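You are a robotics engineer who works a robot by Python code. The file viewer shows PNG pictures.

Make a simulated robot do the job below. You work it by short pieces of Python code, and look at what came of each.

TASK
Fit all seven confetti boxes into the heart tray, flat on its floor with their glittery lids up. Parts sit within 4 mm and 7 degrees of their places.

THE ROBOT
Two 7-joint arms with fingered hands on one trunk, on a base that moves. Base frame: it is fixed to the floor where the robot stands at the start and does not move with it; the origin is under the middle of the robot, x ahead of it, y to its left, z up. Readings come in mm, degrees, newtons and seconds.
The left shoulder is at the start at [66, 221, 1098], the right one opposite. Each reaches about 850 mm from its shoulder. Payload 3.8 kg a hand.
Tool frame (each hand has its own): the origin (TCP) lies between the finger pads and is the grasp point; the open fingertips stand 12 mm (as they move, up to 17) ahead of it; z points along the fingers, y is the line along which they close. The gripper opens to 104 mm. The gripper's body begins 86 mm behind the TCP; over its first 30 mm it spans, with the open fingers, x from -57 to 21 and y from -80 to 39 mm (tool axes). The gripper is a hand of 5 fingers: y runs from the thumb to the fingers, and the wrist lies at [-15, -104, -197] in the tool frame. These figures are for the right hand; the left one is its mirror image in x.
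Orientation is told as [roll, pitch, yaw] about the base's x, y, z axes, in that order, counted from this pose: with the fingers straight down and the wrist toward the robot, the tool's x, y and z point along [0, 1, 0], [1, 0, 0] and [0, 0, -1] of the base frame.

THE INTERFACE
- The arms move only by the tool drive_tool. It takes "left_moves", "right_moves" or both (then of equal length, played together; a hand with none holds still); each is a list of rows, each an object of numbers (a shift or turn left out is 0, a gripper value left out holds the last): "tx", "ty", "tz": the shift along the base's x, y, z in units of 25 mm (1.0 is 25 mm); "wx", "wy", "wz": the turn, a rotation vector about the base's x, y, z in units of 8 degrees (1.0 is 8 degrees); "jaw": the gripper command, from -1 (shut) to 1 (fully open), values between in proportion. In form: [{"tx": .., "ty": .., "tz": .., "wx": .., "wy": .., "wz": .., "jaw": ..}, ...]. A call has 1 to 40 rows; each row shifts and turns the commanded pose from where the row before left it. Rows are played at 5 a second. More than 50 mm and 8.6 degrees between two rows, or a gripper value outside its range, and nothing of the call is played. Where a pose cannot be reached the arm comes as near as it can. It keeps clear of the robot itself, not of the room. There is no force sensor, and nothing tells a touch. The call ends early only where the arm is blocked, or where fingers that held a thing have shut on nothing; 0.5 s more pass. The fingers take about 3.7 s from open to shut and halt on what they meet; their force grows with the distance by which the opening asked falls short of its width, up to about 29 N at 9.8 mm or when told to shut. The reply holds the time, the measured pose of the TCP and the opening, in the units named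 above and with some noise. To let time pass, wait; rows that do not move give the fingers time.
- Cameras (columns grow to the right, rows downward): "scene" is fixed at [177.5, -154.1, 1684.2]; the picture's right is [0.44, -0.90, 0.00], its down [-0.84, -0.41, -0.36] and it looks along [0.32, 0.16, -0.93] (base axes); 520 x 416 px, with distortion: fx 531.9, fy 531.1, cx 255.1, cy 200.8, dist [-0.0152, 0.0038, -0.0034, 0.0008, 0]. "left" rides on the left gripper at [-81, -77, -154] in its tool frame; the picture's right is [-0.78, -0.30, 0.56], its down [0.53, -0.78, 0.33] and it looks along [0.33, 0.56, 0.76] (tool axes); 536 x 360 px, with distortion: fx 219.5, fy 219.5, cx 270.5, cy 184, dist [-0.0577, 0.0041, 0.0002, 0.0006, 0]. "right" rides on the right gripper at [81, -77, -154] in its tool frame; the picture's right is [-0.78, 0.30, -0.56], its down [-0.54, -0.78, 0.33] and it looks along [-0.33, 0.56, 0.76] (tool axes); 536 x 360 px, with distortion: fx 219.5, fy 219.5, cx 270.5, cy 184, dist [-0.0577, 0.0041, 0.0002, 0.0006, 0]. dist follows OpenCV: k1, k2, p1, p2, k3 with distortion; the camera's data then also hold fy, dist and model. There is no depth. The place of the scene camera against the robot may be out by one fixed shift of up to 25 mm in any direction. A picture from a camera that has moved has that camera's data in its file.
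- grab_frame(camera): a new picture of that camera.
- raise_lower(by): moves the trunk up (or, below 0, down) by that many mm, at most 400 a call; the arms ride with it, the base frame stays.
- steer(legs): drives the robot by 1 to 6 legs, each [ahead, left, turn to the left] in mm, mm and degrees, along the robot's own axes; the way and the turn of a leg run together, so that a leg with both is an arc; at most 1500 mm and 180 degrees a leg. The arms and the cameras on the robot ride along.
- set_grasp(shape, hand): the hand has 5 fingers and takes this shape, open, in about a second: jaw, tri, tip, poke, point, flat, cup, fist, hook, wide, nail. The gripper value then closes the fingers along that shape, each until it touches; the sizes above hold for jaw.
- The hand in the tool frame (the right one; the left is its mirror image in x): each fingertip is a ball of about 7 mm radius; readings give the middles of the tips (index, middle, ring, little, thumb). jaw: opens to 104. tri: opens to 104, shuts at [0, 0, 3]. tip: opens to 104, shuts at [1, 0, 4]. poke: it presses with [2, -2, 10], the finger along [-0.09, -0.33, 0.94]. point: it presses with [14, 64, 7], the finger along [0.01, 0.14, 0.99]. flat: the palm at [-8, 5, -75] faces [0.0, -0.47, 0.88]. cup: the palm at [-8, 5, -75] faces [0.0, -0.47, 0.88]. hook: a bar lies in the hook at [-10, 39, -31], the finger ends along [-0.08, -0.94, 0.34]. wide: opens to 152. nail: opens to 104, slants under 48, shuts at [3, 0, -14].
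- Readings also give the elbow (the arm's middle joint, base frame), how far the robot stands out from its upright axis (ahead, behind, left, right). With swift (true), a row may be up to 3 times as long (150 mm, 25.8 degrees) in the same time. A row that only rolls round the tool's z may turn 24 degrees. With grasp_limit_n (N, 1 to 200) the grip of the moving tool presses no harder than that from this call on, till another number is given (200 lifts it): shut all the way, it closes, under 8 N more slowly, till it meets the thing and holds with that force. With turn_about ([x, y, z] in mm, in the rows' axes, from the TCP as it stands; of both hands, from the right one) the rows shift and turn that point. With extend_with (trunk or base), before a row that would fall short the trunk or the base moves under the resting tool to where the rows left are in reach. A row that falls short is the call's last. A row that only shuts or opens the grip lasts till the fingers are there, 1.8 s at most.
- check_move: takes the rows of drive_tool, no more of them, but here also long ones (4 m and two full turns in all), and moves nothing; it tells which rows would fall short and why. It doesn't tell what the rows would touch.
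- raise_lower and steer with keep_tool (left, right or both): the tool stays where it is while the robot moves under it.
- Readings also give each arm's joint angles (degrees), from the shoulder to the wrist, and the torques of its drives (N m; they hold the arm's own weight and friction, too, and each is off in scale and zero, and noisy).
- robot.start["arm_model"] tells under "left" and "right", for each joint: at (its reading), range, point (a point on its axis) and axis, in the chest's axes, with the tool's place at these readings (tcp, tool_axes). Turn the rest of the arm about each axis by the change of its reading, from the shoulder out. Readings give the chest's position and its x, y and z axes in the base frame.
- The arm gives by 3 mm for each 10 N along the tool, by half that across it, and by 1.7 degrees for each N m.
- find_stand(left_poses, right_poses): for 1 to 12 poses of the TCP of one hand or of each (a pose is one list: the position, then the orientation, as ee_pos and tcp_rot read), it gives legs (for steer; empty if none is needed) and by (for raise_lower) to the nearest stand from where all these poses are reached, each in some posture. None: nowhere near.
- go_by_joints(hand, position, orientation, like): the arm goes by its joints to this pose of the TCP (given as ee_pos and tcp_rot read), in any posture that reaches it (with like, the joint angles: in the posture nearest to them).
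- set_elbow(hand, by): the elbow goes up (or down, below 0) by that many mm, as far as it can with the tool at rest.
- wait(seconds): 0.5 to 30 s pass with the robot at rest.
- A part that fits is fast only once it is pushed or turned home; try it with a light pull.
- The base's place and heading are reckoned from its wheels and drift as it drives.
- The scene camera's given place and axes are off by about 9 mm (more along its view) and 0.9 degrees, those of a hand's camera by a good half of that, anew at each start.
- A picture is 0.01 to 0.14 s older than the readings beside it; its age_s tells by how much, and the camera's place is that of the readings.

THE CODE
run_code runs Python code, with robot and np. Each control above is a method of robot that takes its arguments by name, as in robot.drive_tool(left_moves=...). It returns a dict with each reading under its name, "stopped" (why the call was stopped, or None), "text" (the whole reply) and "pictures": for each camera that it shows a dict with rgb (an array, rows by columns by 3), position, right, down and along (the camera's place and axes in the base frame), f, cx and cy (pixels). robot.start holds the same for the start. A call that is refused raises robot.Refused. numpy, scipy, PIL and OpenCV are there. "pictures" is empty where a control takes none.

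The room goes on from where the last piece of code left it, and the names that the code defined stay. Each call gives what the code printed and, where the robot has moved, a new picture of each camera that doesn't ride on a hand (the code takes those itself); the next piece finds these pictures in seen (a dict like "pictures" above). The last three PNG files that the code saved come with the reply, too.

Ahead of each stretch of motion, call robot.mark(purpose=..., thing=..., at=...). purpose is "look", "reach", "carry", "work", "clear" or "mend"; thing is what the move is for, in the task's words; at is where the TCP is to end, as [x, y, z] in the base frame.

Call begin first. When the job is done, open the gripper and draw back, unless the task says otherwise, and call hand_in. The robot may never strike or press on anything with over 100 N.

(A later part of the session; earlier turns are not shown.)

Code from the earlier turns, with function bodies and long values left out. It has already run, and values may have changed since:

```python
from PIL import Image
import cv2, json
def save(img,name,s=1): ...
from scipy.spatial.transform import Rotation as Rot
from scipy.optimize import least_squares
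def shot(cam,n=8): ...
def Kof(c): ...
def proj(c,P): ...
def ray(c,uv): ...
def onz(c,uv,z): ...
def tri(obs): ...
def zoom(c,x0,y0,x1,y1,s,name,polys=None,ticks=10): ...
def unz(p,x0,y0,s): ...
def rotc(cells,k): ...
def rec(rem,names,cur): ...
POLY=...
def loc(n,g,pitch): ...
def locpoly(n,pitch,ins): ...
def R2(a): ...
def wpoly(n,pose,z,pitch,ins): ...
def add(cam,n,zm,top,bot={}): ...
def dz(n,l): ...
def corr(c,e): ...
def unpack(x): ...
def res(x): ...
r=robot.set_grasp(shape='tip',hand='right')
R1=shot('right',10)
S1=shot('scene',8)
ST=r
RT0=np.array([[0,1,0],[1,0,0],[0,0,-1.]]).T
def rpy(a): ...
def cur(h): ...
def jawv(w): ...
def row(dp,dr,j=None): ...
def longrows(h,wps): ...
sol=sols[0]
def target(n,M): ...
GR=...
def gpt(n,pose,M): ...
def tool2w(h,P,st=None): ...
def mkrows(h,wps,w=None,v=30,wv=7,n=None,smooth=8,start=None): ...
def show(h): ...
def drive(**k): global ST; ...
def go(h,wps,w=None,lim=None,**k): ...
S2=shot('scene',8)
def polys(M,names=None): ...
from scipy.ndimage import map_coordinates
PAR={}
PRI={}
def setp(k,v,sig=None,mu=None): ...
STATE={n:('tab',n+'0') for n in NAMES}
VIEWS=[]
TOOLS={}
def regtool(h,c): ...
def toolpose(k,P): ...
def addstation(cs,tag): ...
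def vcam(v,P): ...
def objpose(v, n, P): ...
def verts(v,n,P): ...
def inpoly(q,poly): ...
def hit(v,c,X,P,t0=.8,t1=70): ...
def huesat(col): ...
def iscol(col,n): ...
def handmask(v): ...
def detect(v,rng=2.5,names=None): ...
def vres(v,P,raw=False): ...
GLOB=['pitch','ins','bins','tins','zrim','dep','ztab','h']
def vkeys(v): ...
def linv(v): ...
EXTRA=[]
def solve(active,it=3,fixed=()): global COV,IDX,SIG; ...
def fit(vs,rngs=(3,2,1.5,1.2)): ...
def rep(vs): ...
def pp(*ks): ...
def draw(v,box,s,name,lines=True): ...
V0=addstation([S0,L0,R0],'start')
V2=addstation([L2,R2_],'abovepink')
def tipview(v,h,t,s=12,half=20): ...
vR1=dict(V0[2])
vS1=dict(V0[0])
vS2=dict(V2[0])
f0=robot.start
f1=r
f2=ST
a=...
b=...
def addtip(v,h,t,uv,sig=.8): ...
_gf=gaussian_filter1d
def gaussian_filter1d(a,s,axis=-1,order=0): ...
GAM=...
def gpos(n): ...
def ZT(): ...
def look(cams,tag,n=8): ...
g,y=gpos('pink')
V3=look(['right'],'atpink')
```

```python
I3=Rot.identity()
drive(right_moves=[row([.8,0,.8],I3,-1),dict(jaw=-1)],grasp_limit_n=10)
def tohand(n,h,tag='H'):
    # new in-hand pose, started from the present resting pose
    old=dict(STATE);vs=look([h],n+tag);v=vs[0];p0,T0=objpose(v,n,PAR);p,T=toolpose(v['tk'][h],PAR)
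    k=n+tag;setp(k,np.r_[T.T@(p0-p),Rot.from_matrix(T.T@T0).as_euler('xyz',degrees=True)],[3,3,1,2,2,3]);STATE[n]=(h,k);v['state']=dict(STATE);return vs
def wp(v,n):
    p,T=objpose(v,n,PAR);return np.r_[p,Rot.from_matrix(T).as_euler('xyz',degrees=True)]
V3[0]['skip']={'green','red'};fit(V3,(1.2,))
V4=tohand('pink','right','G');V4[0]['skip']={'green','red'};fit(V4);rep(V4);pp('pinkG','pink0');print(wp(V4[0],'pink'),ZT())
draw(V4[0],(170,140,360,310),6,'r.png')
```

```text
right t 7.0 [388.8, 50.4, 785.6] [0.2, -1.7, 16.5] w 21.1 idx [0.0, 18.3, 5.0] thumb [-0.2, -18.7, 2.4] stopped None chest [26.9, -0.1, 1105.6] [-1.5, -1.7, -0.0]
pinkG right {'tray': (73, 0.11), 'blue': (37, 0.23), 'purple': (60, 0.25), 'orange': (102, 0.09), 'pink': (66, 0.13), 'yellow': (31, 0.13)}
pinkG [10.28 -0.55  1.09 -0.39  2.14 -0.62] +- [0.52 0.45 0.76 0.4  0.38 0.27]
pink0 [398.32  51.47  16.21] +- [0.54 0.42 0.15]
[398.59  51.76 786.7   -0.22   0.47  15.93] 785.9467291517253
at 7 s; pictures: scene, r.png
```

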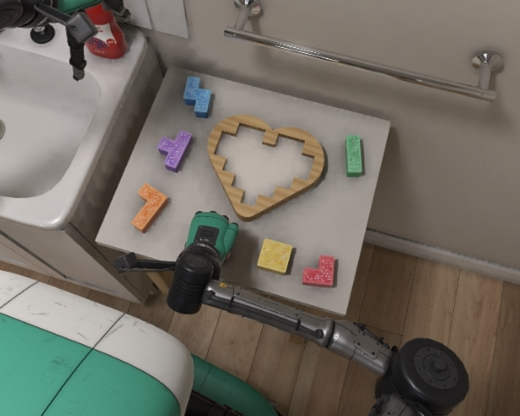

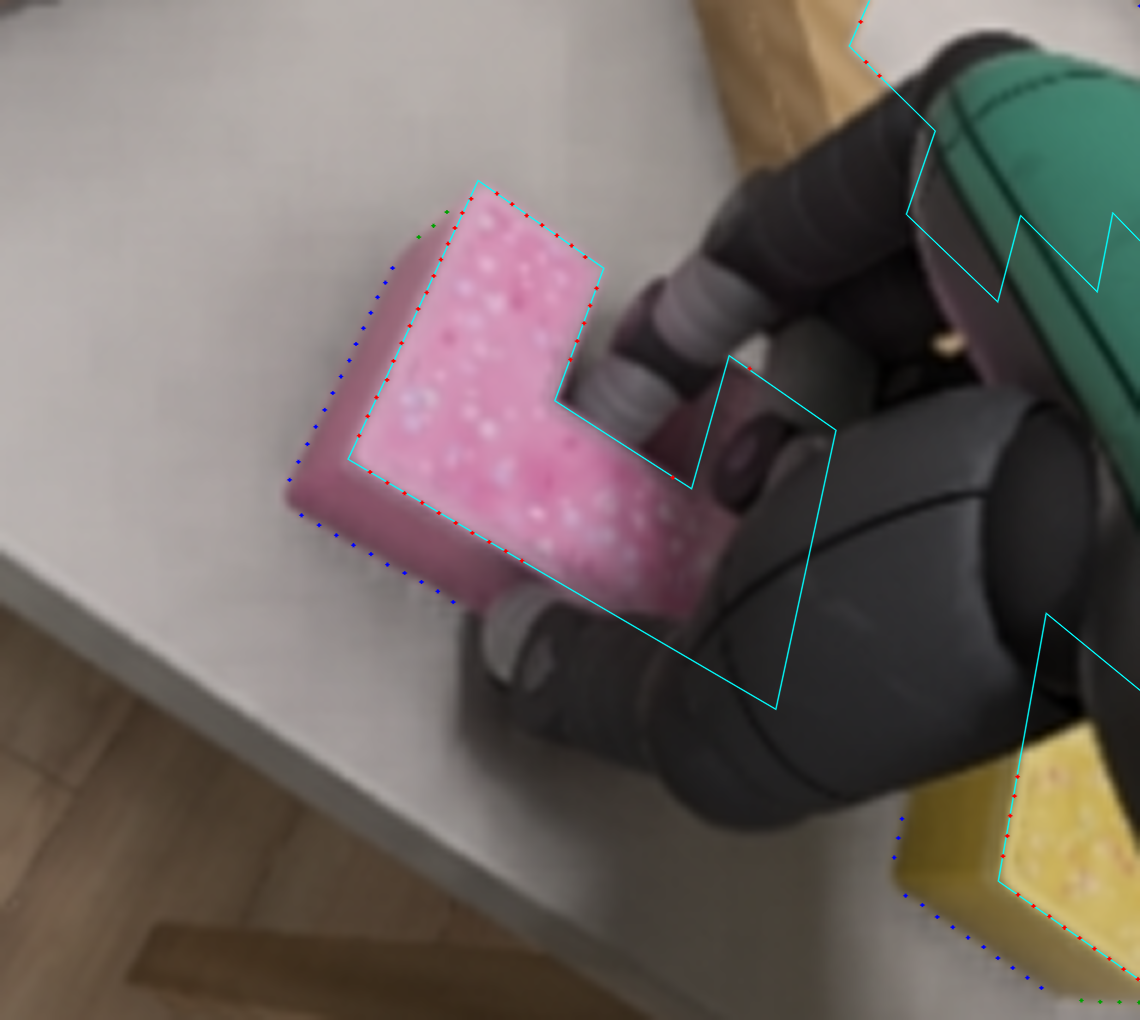

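```python
def tp_(v,h):
    p,T=toolpose(v['tk'][h],PAR);return np.r_[p,Rot.from_matrix(T).as_euler('xyz',degrees=True)]
for v in (V2[1],V3[0],V4[0]): print(tp_(v,'right'),PAR[v['tk']['right']])
def tgt(n,off=(0,0)):
    k,dc,dr,q=sol[n];c=np.mean(np.array(list(q))+.5,0);t=PAR[STATE['tray'][1]]
    return np.r_[(loc('tray',c,PAR['pitch'][0])[0]+off)@R2(t[2]).T+t[:2],t[2]+90*k]
def ZR(): return PAR['zrim'][0]
def ZF(): return PAR['zrim'][0]-PAR['dep'][0]
def toolfor(n,zbot,off=(0,0)):
    t=tgt(n,off);q=PAR[STATE[n][1]];T=rpy([0,0,t[2]])*rpy(q[3:]).inv()
    return np.r_[t[:2],zbot+PAR['h'][0]]-T.apply(q[:3]),T.as_euler('xyz',degrees=True)
def flatcon(v,n,zf,sz=.2,sa=.3):
    ks=sorted({v['state'][n][1],v['tk'][v['state'][n][0]],'ztab','h','zrim','dep'})
    def f(P):
        p,T=objpose(v,n,P);return np.r_[(p[2]-zf())/sz,np.degrees(T[:2,2])/sa]
    EXTRA.append((ks,f))
flatcon(V4[0],'pink',ZT);solve(V4);pp('pinkG')
p,o=toolfor('pink',ZR()+6);print(p,o)
robot.mark(purpose='carry',thing='pink confetti box',at=toolfor('pink',ZF())[0].tolist())
c,co=cur('right')
go('right',[(c+[0,0,48],co),(p+[-25,0,10],o),(p,o)],v=25)
def regrip(n,h,tag,cams=None,sig=(.6,.6,.5,2,1,1.5)):
    old=STATE[n][1];k=n+tag;setp(k,PAR[old],[10]*6);STATE[n]=(h,k)
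    EXTRA.append(([old,k],lambda P:(P[k]-P[old])/np.array(sig)))
    return look(cams or [h],k)
def err(v,n,off=(0,0)):
    w=wp(v,n);t=tgt(n,off);ty=PAR[STATE['tray'][1]][2];p,T=objpose(v,n,PAR);b=p-T[:,2]*PAR['h'][0]
    print(n,'top err (tray ahead,left)',(w[:2]-t[:2])@R2(ty),'bottom',(b[:2]-t[:2])@R2(ty),'yaw %.2f'%(w[5]-t[2]),'tilt',w[3:5],'bottom over floor %.2f over rim %.2f'%(b[2]-ZF(),b[2]-ZR()))
V5=regrip('pink','right','H',['right','left','scene'])
V5[0]['skip']={'green','red','yellow'};V5[1]['skip']={'green','red','yellow'};V5[2]['skip']={'red','yellow','pink','tray'}
fit(V5);rep(V5);pp('pinkG','pinkH',*GLOB,*V5[0]['tk'].values());err(V5[0],'pink')
draw(V5[0],(130,110,380,350),5,'r.png');draw(V5[1],(380,80,536,230),7,'l.png')
```

```text
[387.02  46.52 849.71   0.    -0.12  16.49] [-0.64 -0.8   0.05 -0.    0.03 -0.  ]
[387.52  48.83 784.63   0.11  -1.66  16.5 ] [ 0.1   0.59 -0.27  0.03 -0.    0.03]
[388.61  49.38 785.32   0.16  -1.68  16.54] [ 0.22  0.2   0.39 -0.03 -0.05 -0.01]
pinkG [10.47 -0.65  0.71 -0.23  1.78 -0.58] +- [0.49 0.44 0.69 0.24 0.22 0.27]
[603.34  39.54 822.28] [ 0.21 -1.79  9.6 ]
right t 8.4 [435.3, 47.2, 831.8] [0.3, -1.6, 14.6] w 3.4 idx [0.8, 10.7, 4.5] thumb [-1.5, -8.9, 3.2] stopped stopped in row 5 (right hand): the held thing left the tool; the commanded pose is now the measured one chest [26.7, 0.2, 1106.8] [-1.5, -1.7, -0.0]
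pinkH right {'tray': (68, 0.14), 'blue': (40, 0.24), 'purple': (64, 0.16), 'orange': (105, 0.09)}
pinkH left {'tray': (142, 0.18), 'blue': (28, 0.09), 'purple': (38, 0.11), 'orange': (52, 0.13)}
pinkH scene {'blue': (27, 0.18), 'purple': (32, 0.13), 'orange': (30, 0.05), 'green': (29, 0.19)}
pinkG [10.5  -0.59  0.84 -0.22  1.77 -0.59] +- [0.48 0.43 0.67 0.24 0.22 0.26]
pinkH [10.5  -0.59  0.84 -0.22  1.77 -0.59] +- [0.77 0.73 0.84 1.98 1.02 1.51]
pitch [26.] +- [0.04]
ins [0.51] +- [0.02]
bins [1.32] +- [0.08]
tins [-0.65] +- [0.05]
zrim [791.05] +- [0.72]
dep [12.35] +- [0.13]
ztab [759.96] +- [0.76]
h [26.34] +- [0.18]
vright4 [ 0.42 -0.39  0.31 -0.02 -0.02 -0.02] +- [0.22 0.22 0.26 0.06 0.06 0.04]
vleft2 [-0.23 -0.27 -0.42 -0.    0.07  0.01] +- [0.34 0.32 0.32 0.06 0.07 0.05]
pink top err (tray ahead,left) [-165.28   33.99] bottom [-165.43   33.98] yaw 4.93 tilt [0.   0.34] bottom over floor 28.75 over rim 16.40
at 8 s; pictures: scene, r.png, l.png
```

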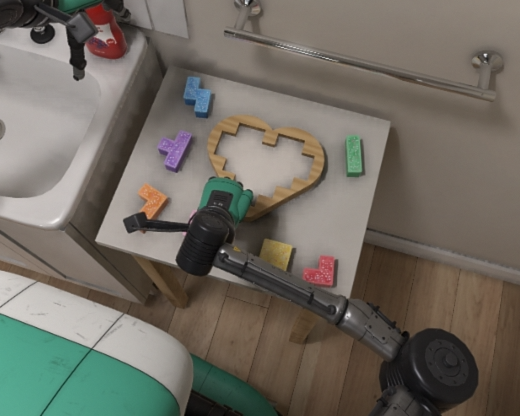

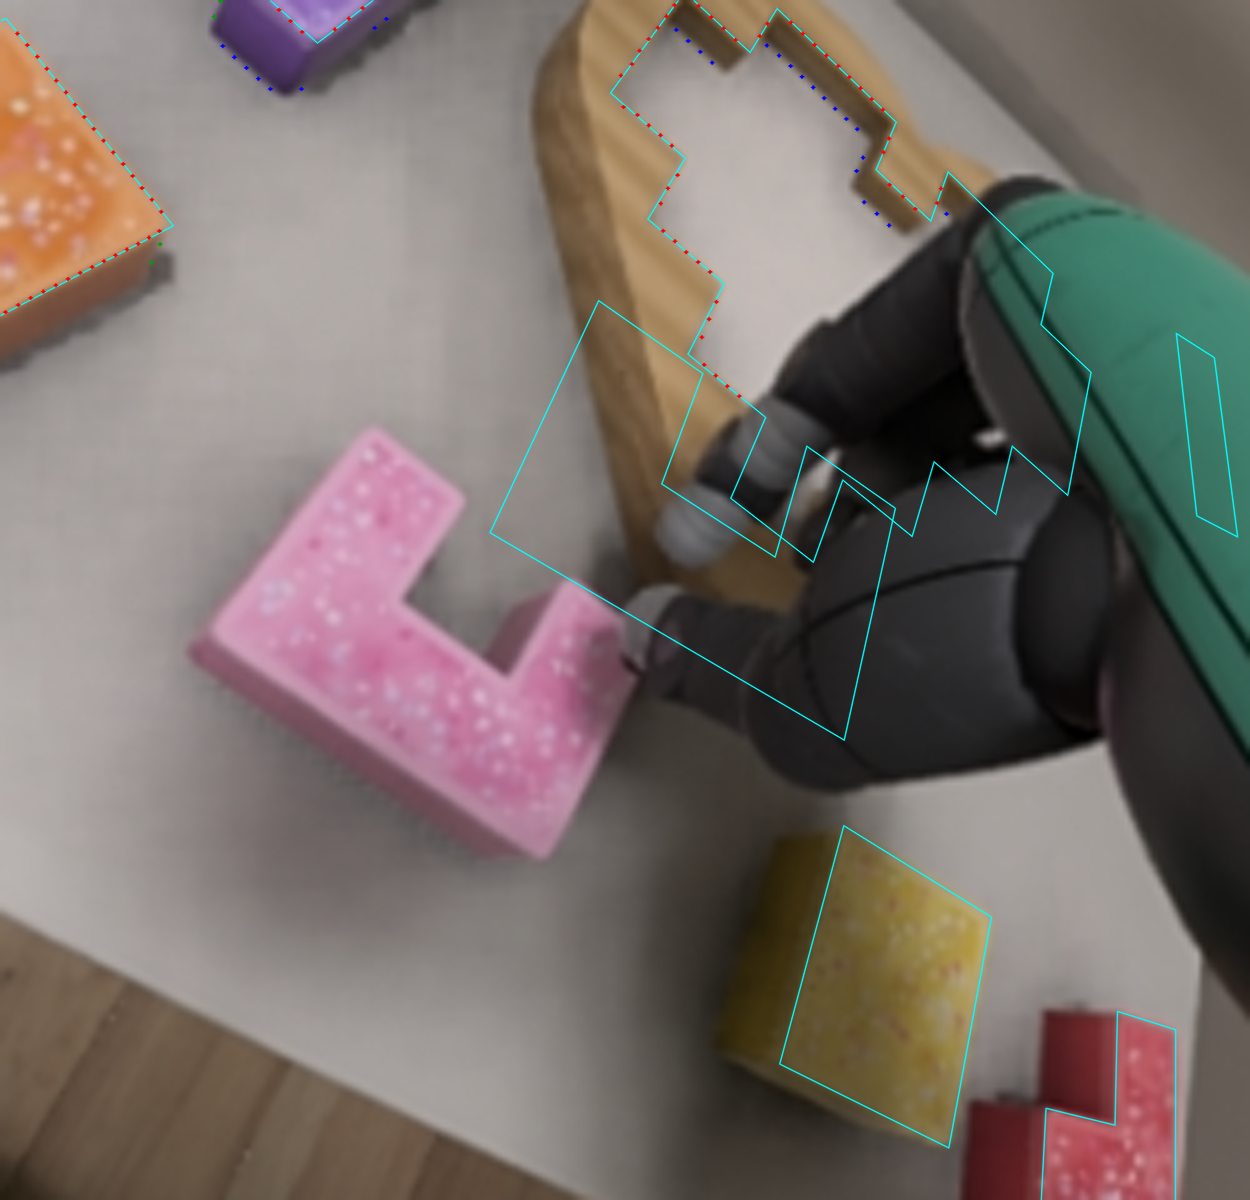

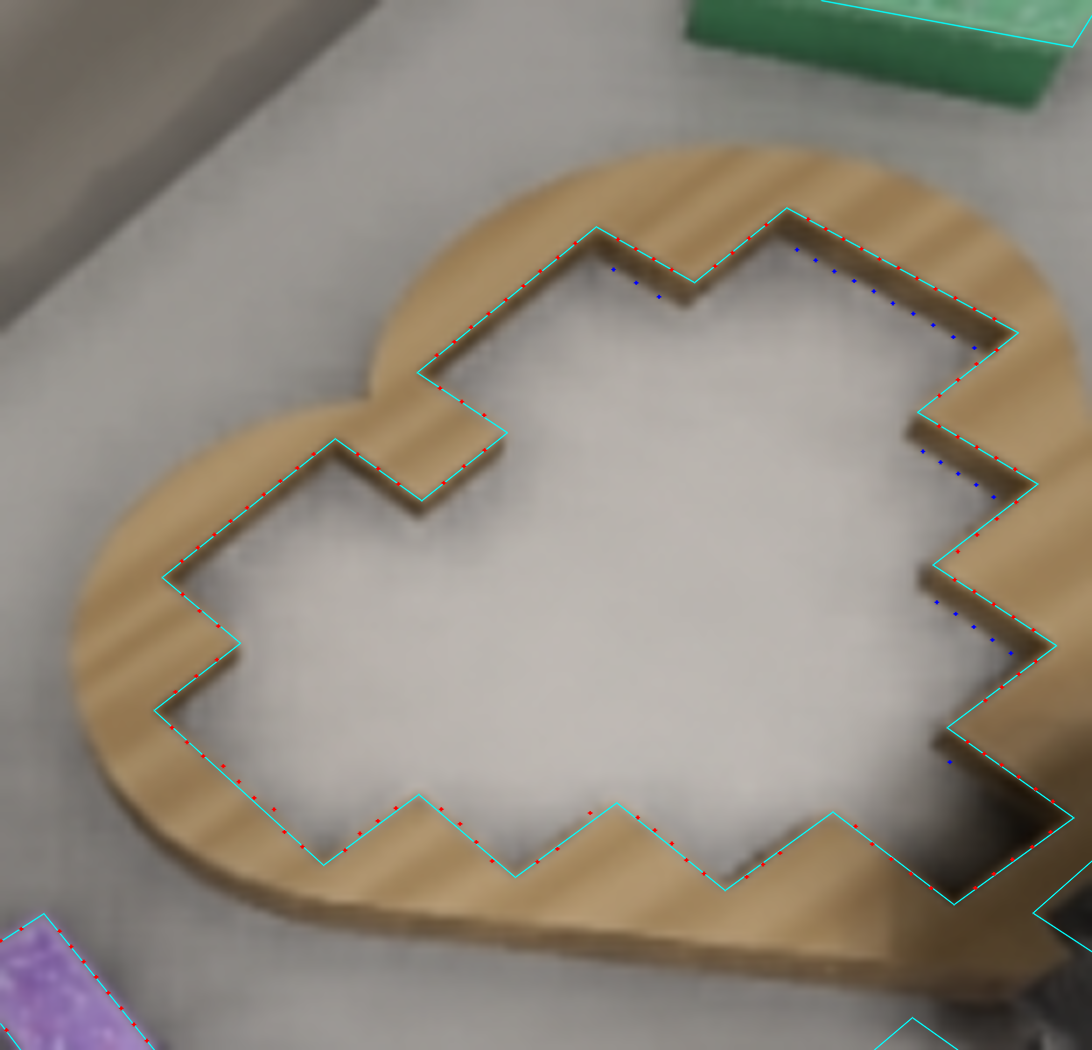

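```python
print(ST['text'])
def initpose(v,n,pts,z):
    X=onz(vcam(v,PAR),list(pts.values()),z)[:,:2];Q=locpoly(n,26,.5)[[POLY[n].index(k) for k in pts]]
    s=least_squares(lambda q:(Q@R2(q[2]).T+q[:2]-X).ravel(),[*X.mean(0),0]);print(s.x,np.abs(s.fun).max());return s.x
q=initpose(V5[0],'pink',{k:unz(p,130,110,5) for k,p in {(0,0):(372,424),(1,0):(467,497),(1,1):(402,600),(2,1):(511,680),(3,2):(546,860),(0,2):(211,632)}.items()},ZT())
setp('pink1',q,[10,10,10]);STATE['pink']=('tab','pink1')
for v in V5: v['state']=dict(STATE)
fit(V5);rep(V5);pp('pink1','pink0',*GLOB)
draw(V4[0],(215,185,315,275),12,'a.png',False);draw(V5[0],(30,60,180,200),8,'b.png',False);draw(V3[0],(20,20,200,150),7,'c.png',False)
```

```text
time_s: 8.4
left_ee_pos: [531.3, 273.9, 1055.1]
left_tcp_rot: [0.1, -0.1, 0.0]
left_gripper_width: 103.8
left_shape: jaw
left_fingertips: [[-5.7, 58.0, 3.4], [10.5, 58.6, 4.6], [28.3, 60.4, -0.2], [42.7, 57.2, -19.1], [-0.3, -59.3, 1.8]]
left_joint angles: [72.2, 53.5, -26.3, 112.0, 59.7, -103.9, 34.1]
left_joint torques: [18.74, 5.63, 8.21, 0.14, -0.34, 0.59, -0.18]
left_elbow: [242.9, 450.2, 1031.3]
right_ee_pos: [435.3, 47.2, 831.8]
right_tcp_rot: [0.3, -1.6, 14.6]
right_gripper_width: 3.4
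right_shape: tip
right_fingertips: [[0.8, 10.7, 4.5], [-9.3, -3.9, -47.2], [-25.3, -6.8, -54.5], [-36.1, -7.8, -61.7], [-1.5, -8.9, 3.2]]
right_joint angles: [76.1, 26.0, -81.3, 121.5, 31.7, -89.3, 74.6]
right_joint torques: [11.38, -0.71, 6.9, 3.03, -0.73, 0.16, 0.09]
right_elbow: [318.2, -320.1, 988.1]
right joints allow a turn about the tool's z of: [100.0, -230.0]
trunk travel left (down, up): [-182.0, 275.0]
robot x, y, heading: [-1.5, -1.7, -0.0]
stands out: [607.0, 316.0, 528.0, 380.0]
chest position: [26.7, 0.2, 1106.8]
chest axes: [[0.9804, 0.0, -0.1968], [0.0, 1.0, -0.0001], [0.1968, 0.0001, 0.9804]]
stopped in row 5 (right hand): the held thing left the tool; the commanded pose is now the measured one
[414.12  63.56   6.82] 0.6023380619347662
pinkH right {'tray': (68, 0.14), 'blue': (40, 0.23), 'purple': (64, 0.16), 'orange': (105, 0.1), 'pink': (88, 0.09)}
pinkH left {'tray': (142, 0.18), 'blue': (28, 0.09), 'purple': (38, 0.11), 'orange': (52, 0.14), 'pink': (48, 0.11)}
pinkH scene {'blue': (27, 0.17), 'purple': (32, 0.12), 'orange': (30, 0.05), 'green': (29, 0.18)}
pink1 [413.75  63.81   6.71] +- [0.51 0.4  0.16]
pink0 [398.05  51.75  16.19] +- [0.5  0.4  0.14]
pitch [26.] +- [0.04]
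ins [0.5] +- [0.02]
bins [1.31] +- [0.08]
tins [-0.65] +- [0.05]
zrim [791.04] +- [0.72]
dep [12.35] +- [0.13]
ztab [759.95] +- [0.76]
h [26.34] +- [0.18]
at 8 s; pictures: a.png, b.png, c.png
```

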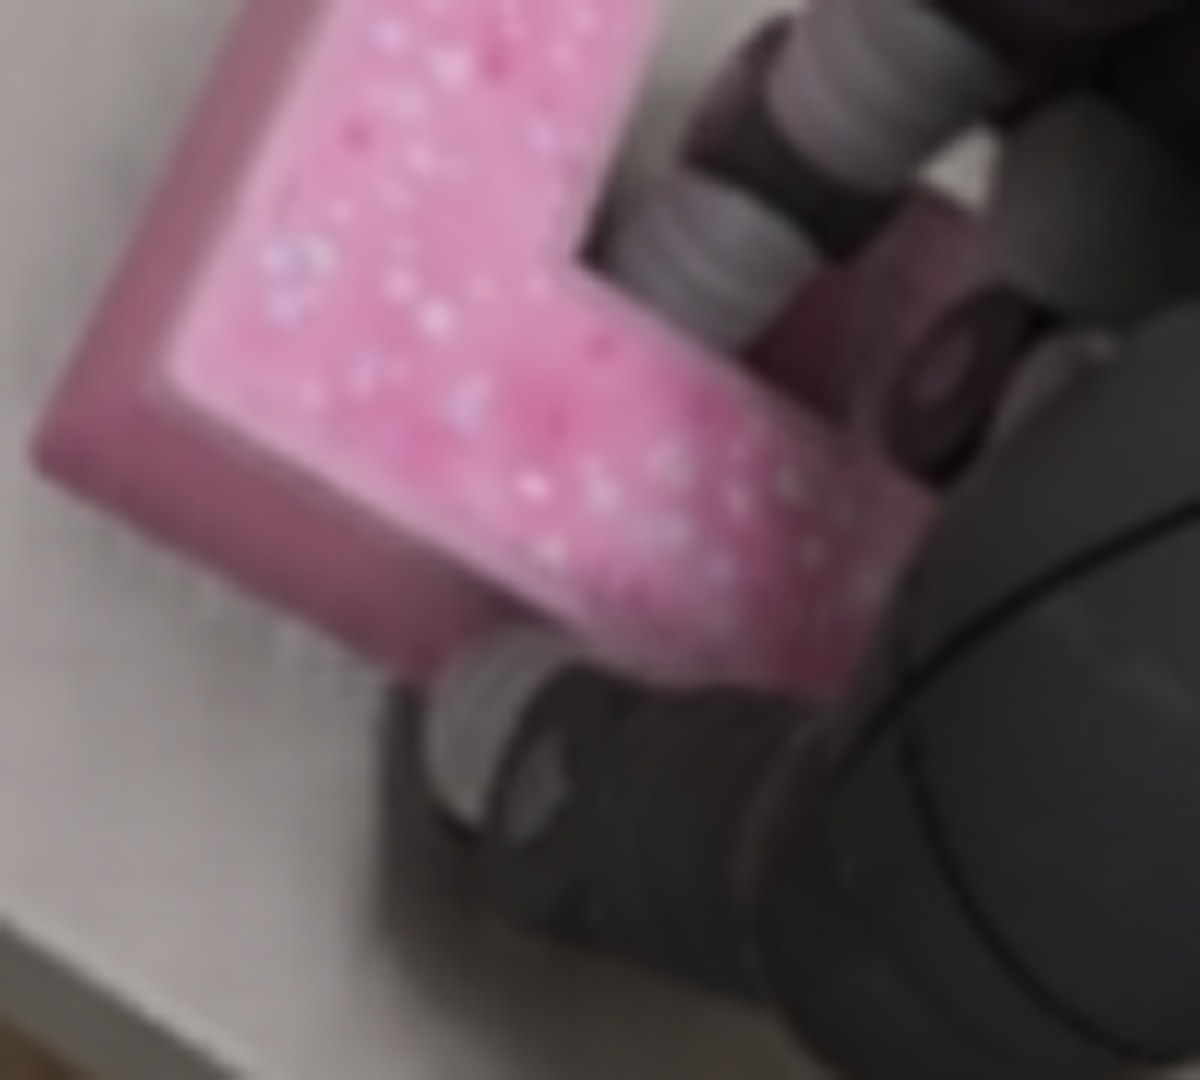

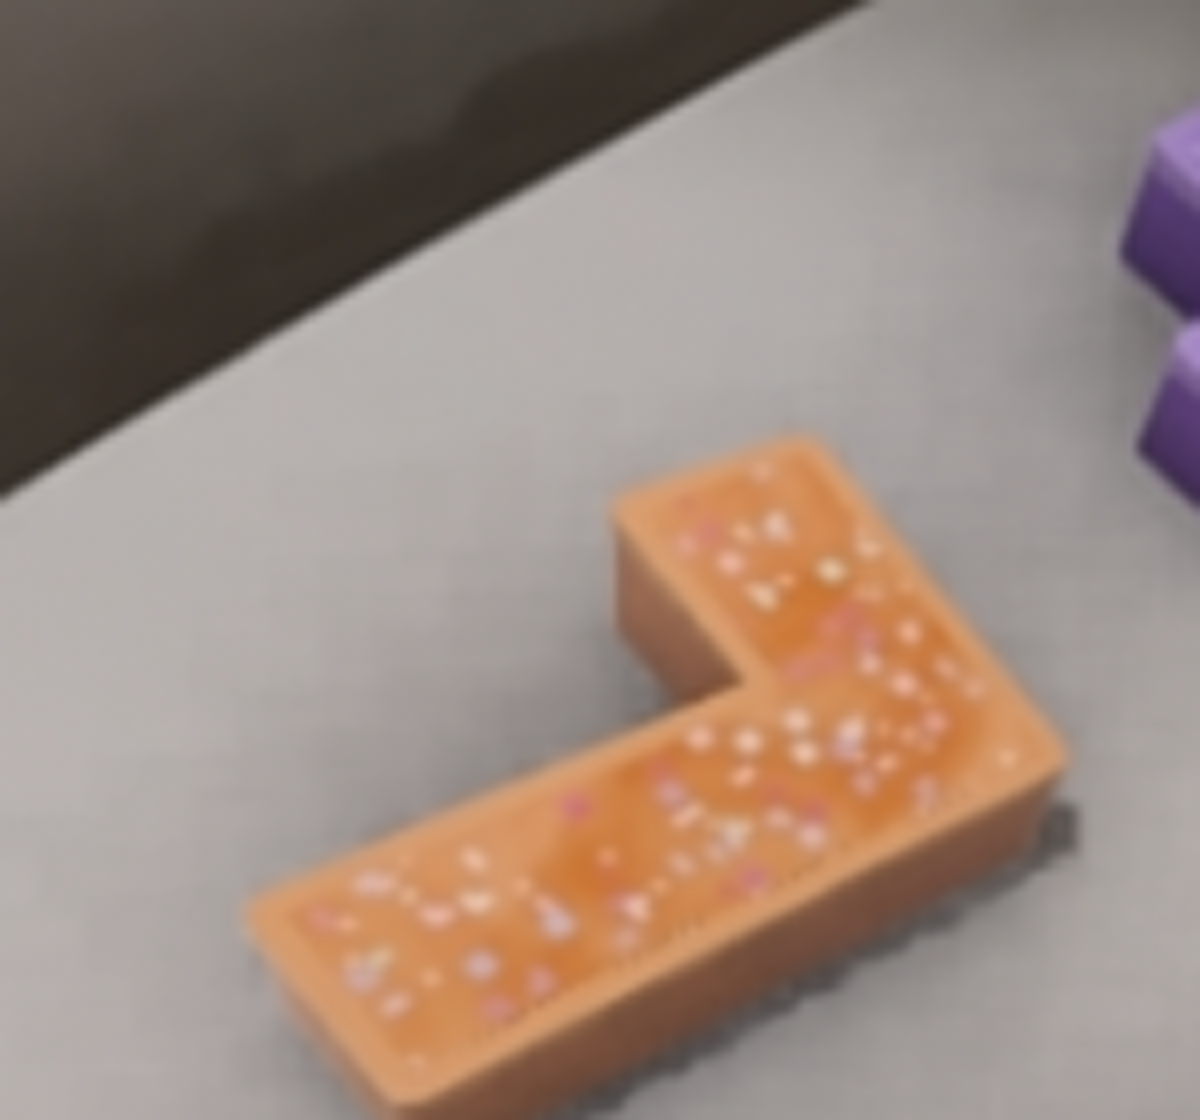

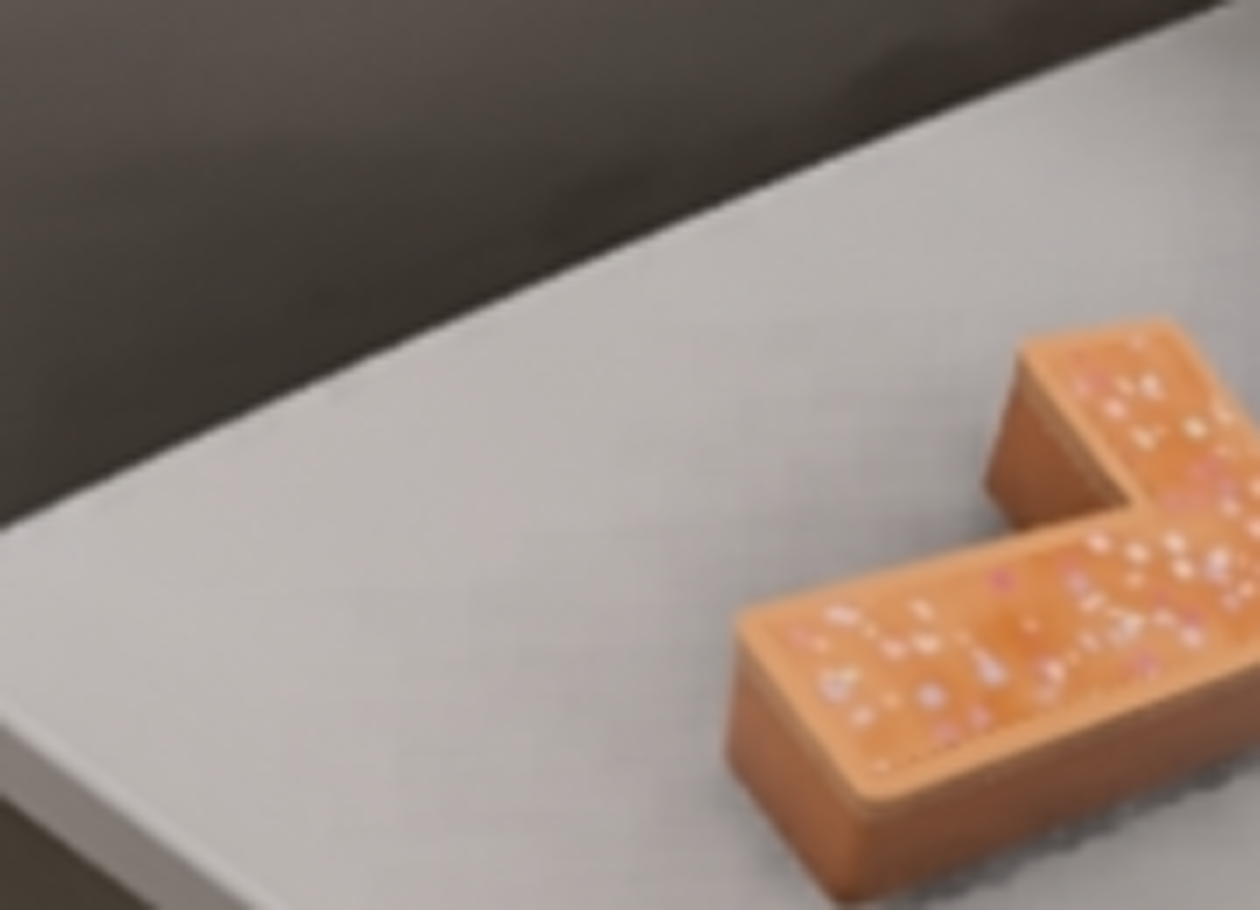

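```python
g,y=gpos('pink');c,co=cur('right');print(g,y)
robot.mark(purpose='mend',thing='pink confetti box',at=[*g.tolist(),ZT()-5])
go('right',[([*g,ZT()+28],[0,-2,y]),([*g,ZT()-5],[0,-2,y])],w=40,v=14,smooth=6)
V6=look(['right'],'atpink2');V6[0]['skip']={'green','red'};fit(V6);rep(V6);print(tp_(V6[0],'right'),gpos('pink'),ZT())
draw(V6[0],(170,140,360,310),6,'r.png')
```

```text
[403.43  62.6 ] 6.7065467363678835
right t 10.5 [402.3, 62.5, 782.3] [0.0, -1.8, 6.8] w 37.2 idx [-0.3, 26.6, 4.3] thumb [-0.2, -27.8, 2.3] stopped None chest [26.7, 0.2, 1106.5] [-1.5, -1.7, -0.0]
atpink2 right {'tray': (85, 0.13), 'blue': (39, 0.28), 'purple': (72, 0.31), 'orange': (143, 0.11), 'pink': (69, 0.21), 'yellow': (19, 0.25)}
[403.26  61.97 782.14  -0.01  -1.77   6.59] (array([403.63,  62.6 ]), np.float64(6.60920900939099)) 786.1254363939378
at 11 s; pictures: scene, r.png
```

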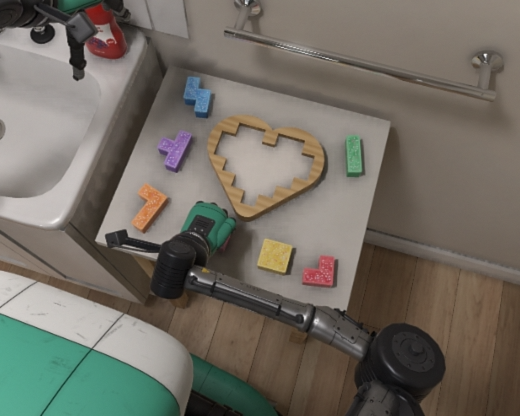

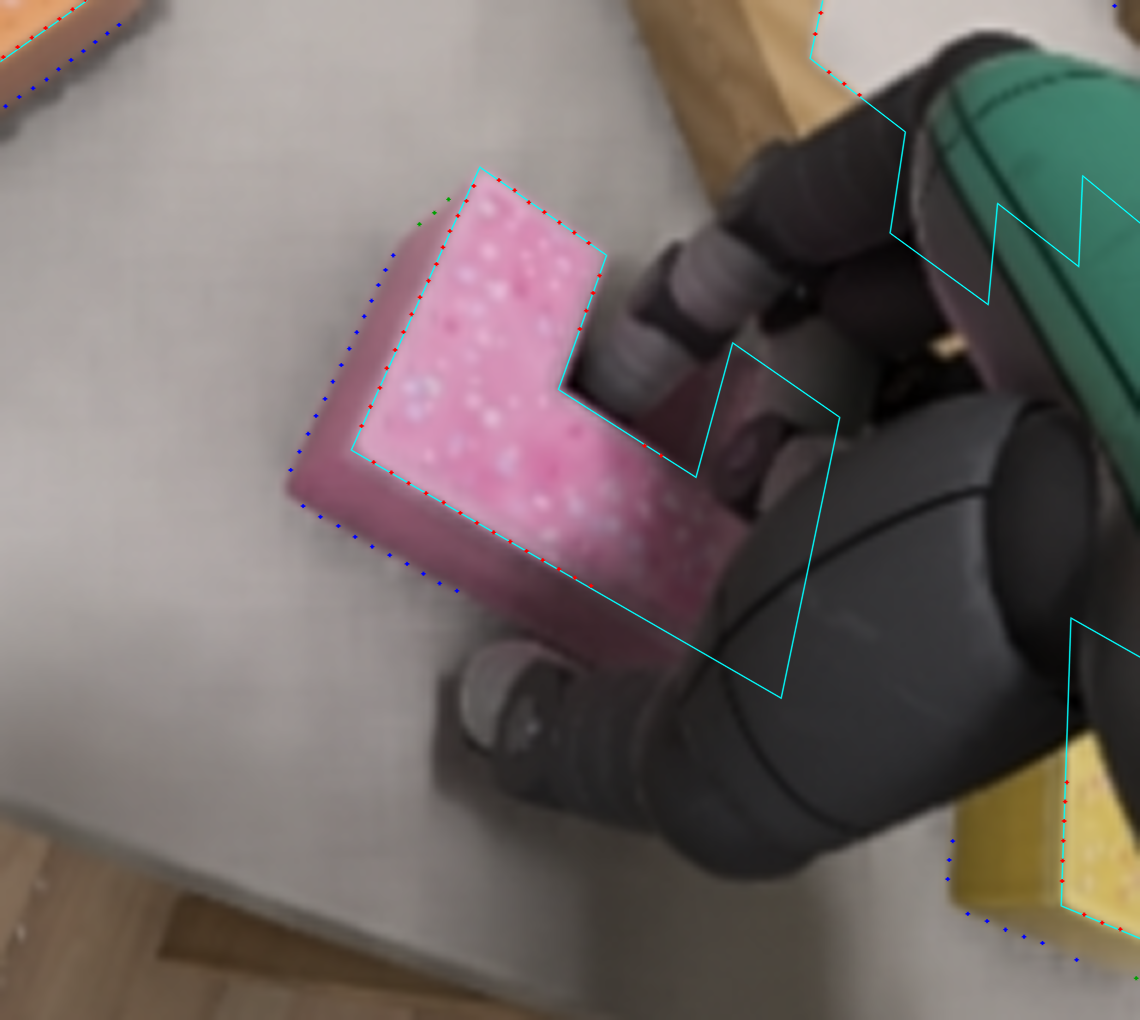

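```python
drive(right_moves=[row([.5,.3,-1],I3,-1),dict(jaw=-1)],grasp_limit_n=6)
V7=tohand('pink','right','G2');V7[0]['skip']={'green','red'};fit(V7);rep(V7);pp('pinkG2');print(wp(V7[0],'pink'),tp_(V7[0],'right'),ZT())
drive(right_moves=[row([0,0,3],I3),row([0,0,5],I3)])
V8=regrip('pink','right','H2',sig=(2,2,2,6,6,4));V8[0]['skip']={'green','red'};fit(V8,(5,4,3,2,1.2));rep(V8);pp('pinkH2');print(wp(V8[0],'pink'),tp_(V8[0],'right'),ZT())
draw(V7[0],(170,140,360,310),6,'a.png');draw(V8[0],(170,140,360,310),6,'b.png')
```

```text
right t 11.4 [404.0, 62.4, 782.8] [0.0, -1.8, 6.8] w 15.3 idx [-0.4, 18.2, 5.0] thumb [0.2, -17.3, 3.7] stopped None chest [26.5, 0.2, 1106.6] [-1.5, -1.7, -0.0]
pinkG2 right {'tray': (85, 0.12), 'blue': (37, 0.2), 'purple': (73, 0.28), 'orange': (145, 0.09), 'pink': (62, 0.1), 'yellow': (21, 0.37)}
pinkG2 [10.43  0.76  4.58  0.23  2.03 -0.34] +- [0.51 0.42 0.7  0.42 0.41 0.28]
[413.32  63.9  786.4    0.2    0.28   6.25] [403.19  61.97 781.5   -0.04  -1.75   6.59] 786.0749814049416
right t 12.3 [404.4, 62.0, 789.4] [0.0, -1.8, 6.8] w 20.3 idx [-0.2, 18.2, 3.7] thumb [0.1, -17.2, 3.6] stopped None chest [26.6, 0.2, 1106.5] [-1.5, -1.7, -0.0]
pinkH2 right {'tray': (82, 0.09), 'blue': (44, 0.25), 'purple': (70, 0.25), 'orange': (141, 0.09), 'pink': (63, 0.11), 'yellow': (21, 0.13)}
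pinkH2 [10.53  0.59  4.68  0.15  2.54 -0.32] +- [0.57 0.45 0.91 0.54 0.44 0.3 ]
[413.46  63.36 793.87   0.07   0.83   6.28] [403.21  61.57 788.88  -0.08  -1.72   6.6 ] 786.1840582336189
at 12 s; pictures: scene, a.png, b.png
```

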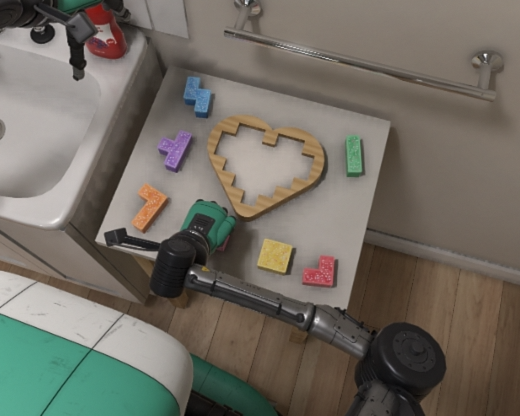

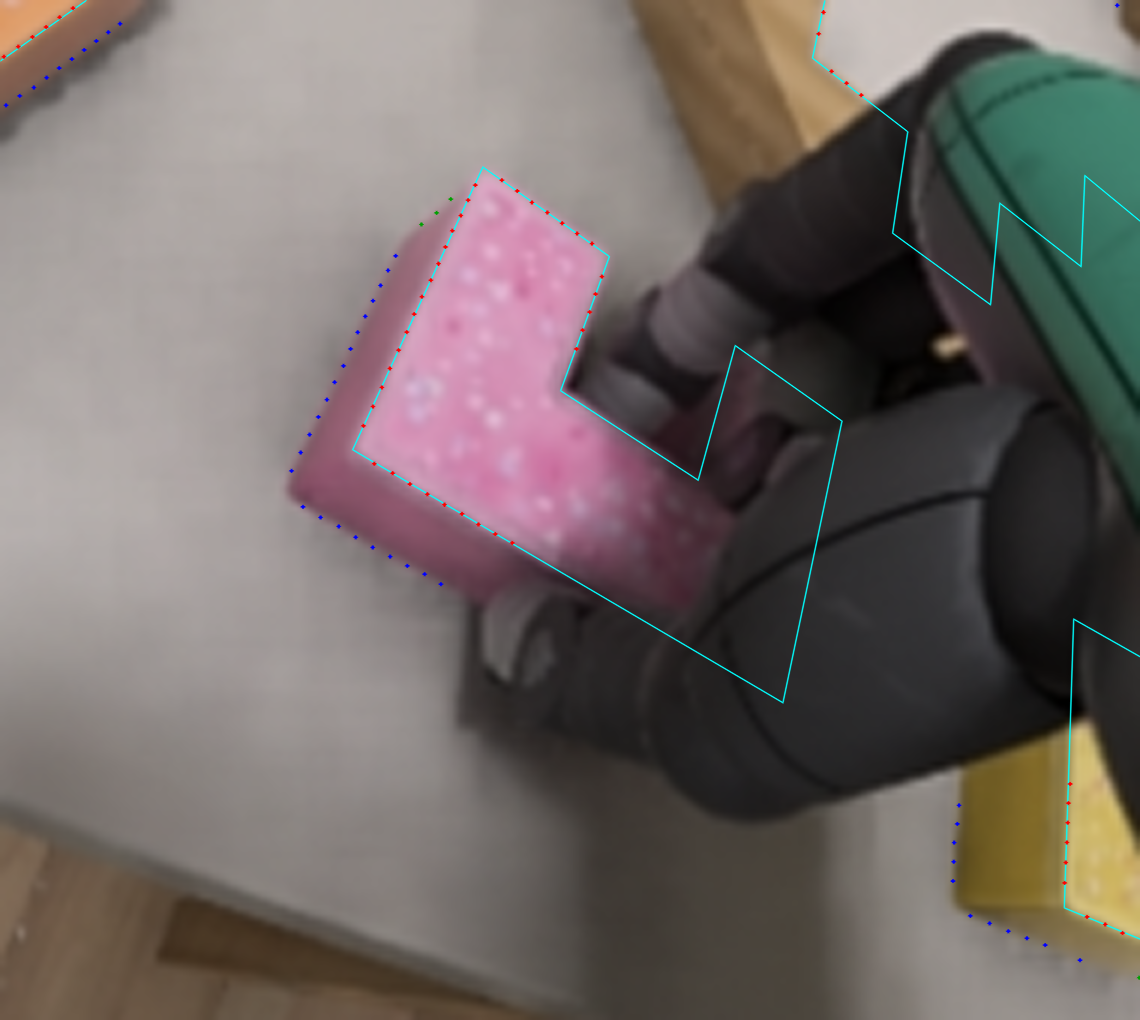

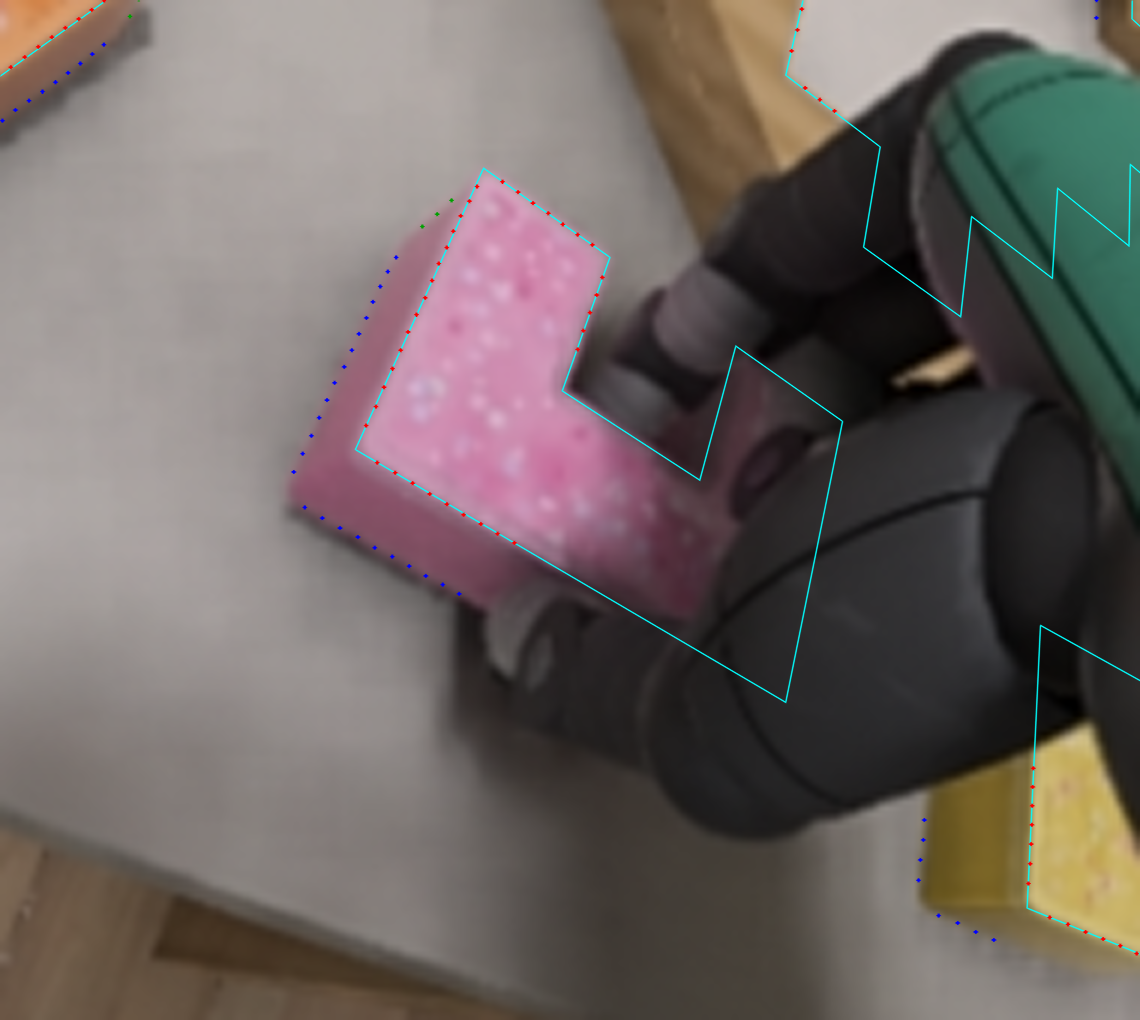

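```python
flatcon(V7[0],'pink',ZT);solve(V7+V8)
def vstart(v,h): t=tp_(v,h);return t[:3],t[3:]
p,o=toolfor('pink',ZR()+5);print(p,o)
robot.mark(purpose='carry',thing='pink confetti box',at=toolfor('pink',ZF()+3)[0].tolist())
c,co=vstart(V8[0],'right')
go('right',[(c+[8,0,38],co),(p+[-25,0,8],o),(p,o)],v=16,start=(c,co))
V9=regrip('pink','right','H3',['right','left'],sig=(1,1,.7,3,2,2))
for v in V9: v['skip']={'green','red','yellow'}
fit(V9,(4,3,2,1.2));rep(V9);pp('pinkH2','pinkH3',*GLOB,*V9[0]['tk'].values());err(V9[0],'pink');print(tp_(V9[0],'right'))
draw(V9[0],(130,110,380,350),5,'r.png');draw(V9[1],(380,80,536,230),7,'l.png')
```

```text
[603.47  38.54 817.04] [-0.16 -2.51  9.37]
right t 16.0 [604.7, 40.8, 818.0] [-0.4, -2.8, 9.4] w 20.3 idx [-0.2, 18.2, 3.7] thumb [0.1, -17.2, 3.6] stopped None chest [28.4, -0.0, 1108.3] [-1.5, -1.7, -0.0]
pinkH3 right {'tray': (173, 0.14), 'blue': (80, 0.12), 'purple': (80, 0.07), 'pink': (54, 0.1)}
pinkH3 left {'tray': (51, 0.25), 'blue': (26, 0.14), 'purple': (38, 0.11), 'orange': (52, 0.09), 'pink': (33, 0.13)}
pinkH2 [10.62  0.55  4.73  0.14  2.56 -0.25] +- [0.52 0.42 0.78 0.52 0.39 0.29]
pinkH3 [10.49  0.61  4.78  0.2   2.58 -0.44] +- [0.5  0.42 0.76 0.56 0.38 0.28]
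pitch [26.02] +- [0.03]
ins [0.53] +- [0.01]
bins [1.28] +- [0.05]
tins [-0.6] +- [0.04]
zrim [790.93] +- [0.55]
dep [12.24] +- [0.09]
ztab [759.99] +- [0.57]
h [26.22] +- [0.12]
vright8 [ 0.04 -0.47 -0.15 -0.01  0.05 -0.  ] +- [0.24 0.26 0.19 0.05 0.05 0.04]
vleft3 [-0.21 -0.2  -0.17  0.    0.05  0.  ] +- [0.32 0.3  0.3  0.06 0.06 0.05]
pink top err (tray ahead,left) [-0.19  1.28] bottom [-0.19  1.22] yaw -0.23 tilt [-0.13 -0.  ] bottom over floor 17.50 over rim 5.26
[603.4   40.04 817.17  -0.34  -2.58   9.34]
at 16 s; pictures: scene, r.png, l.png
```

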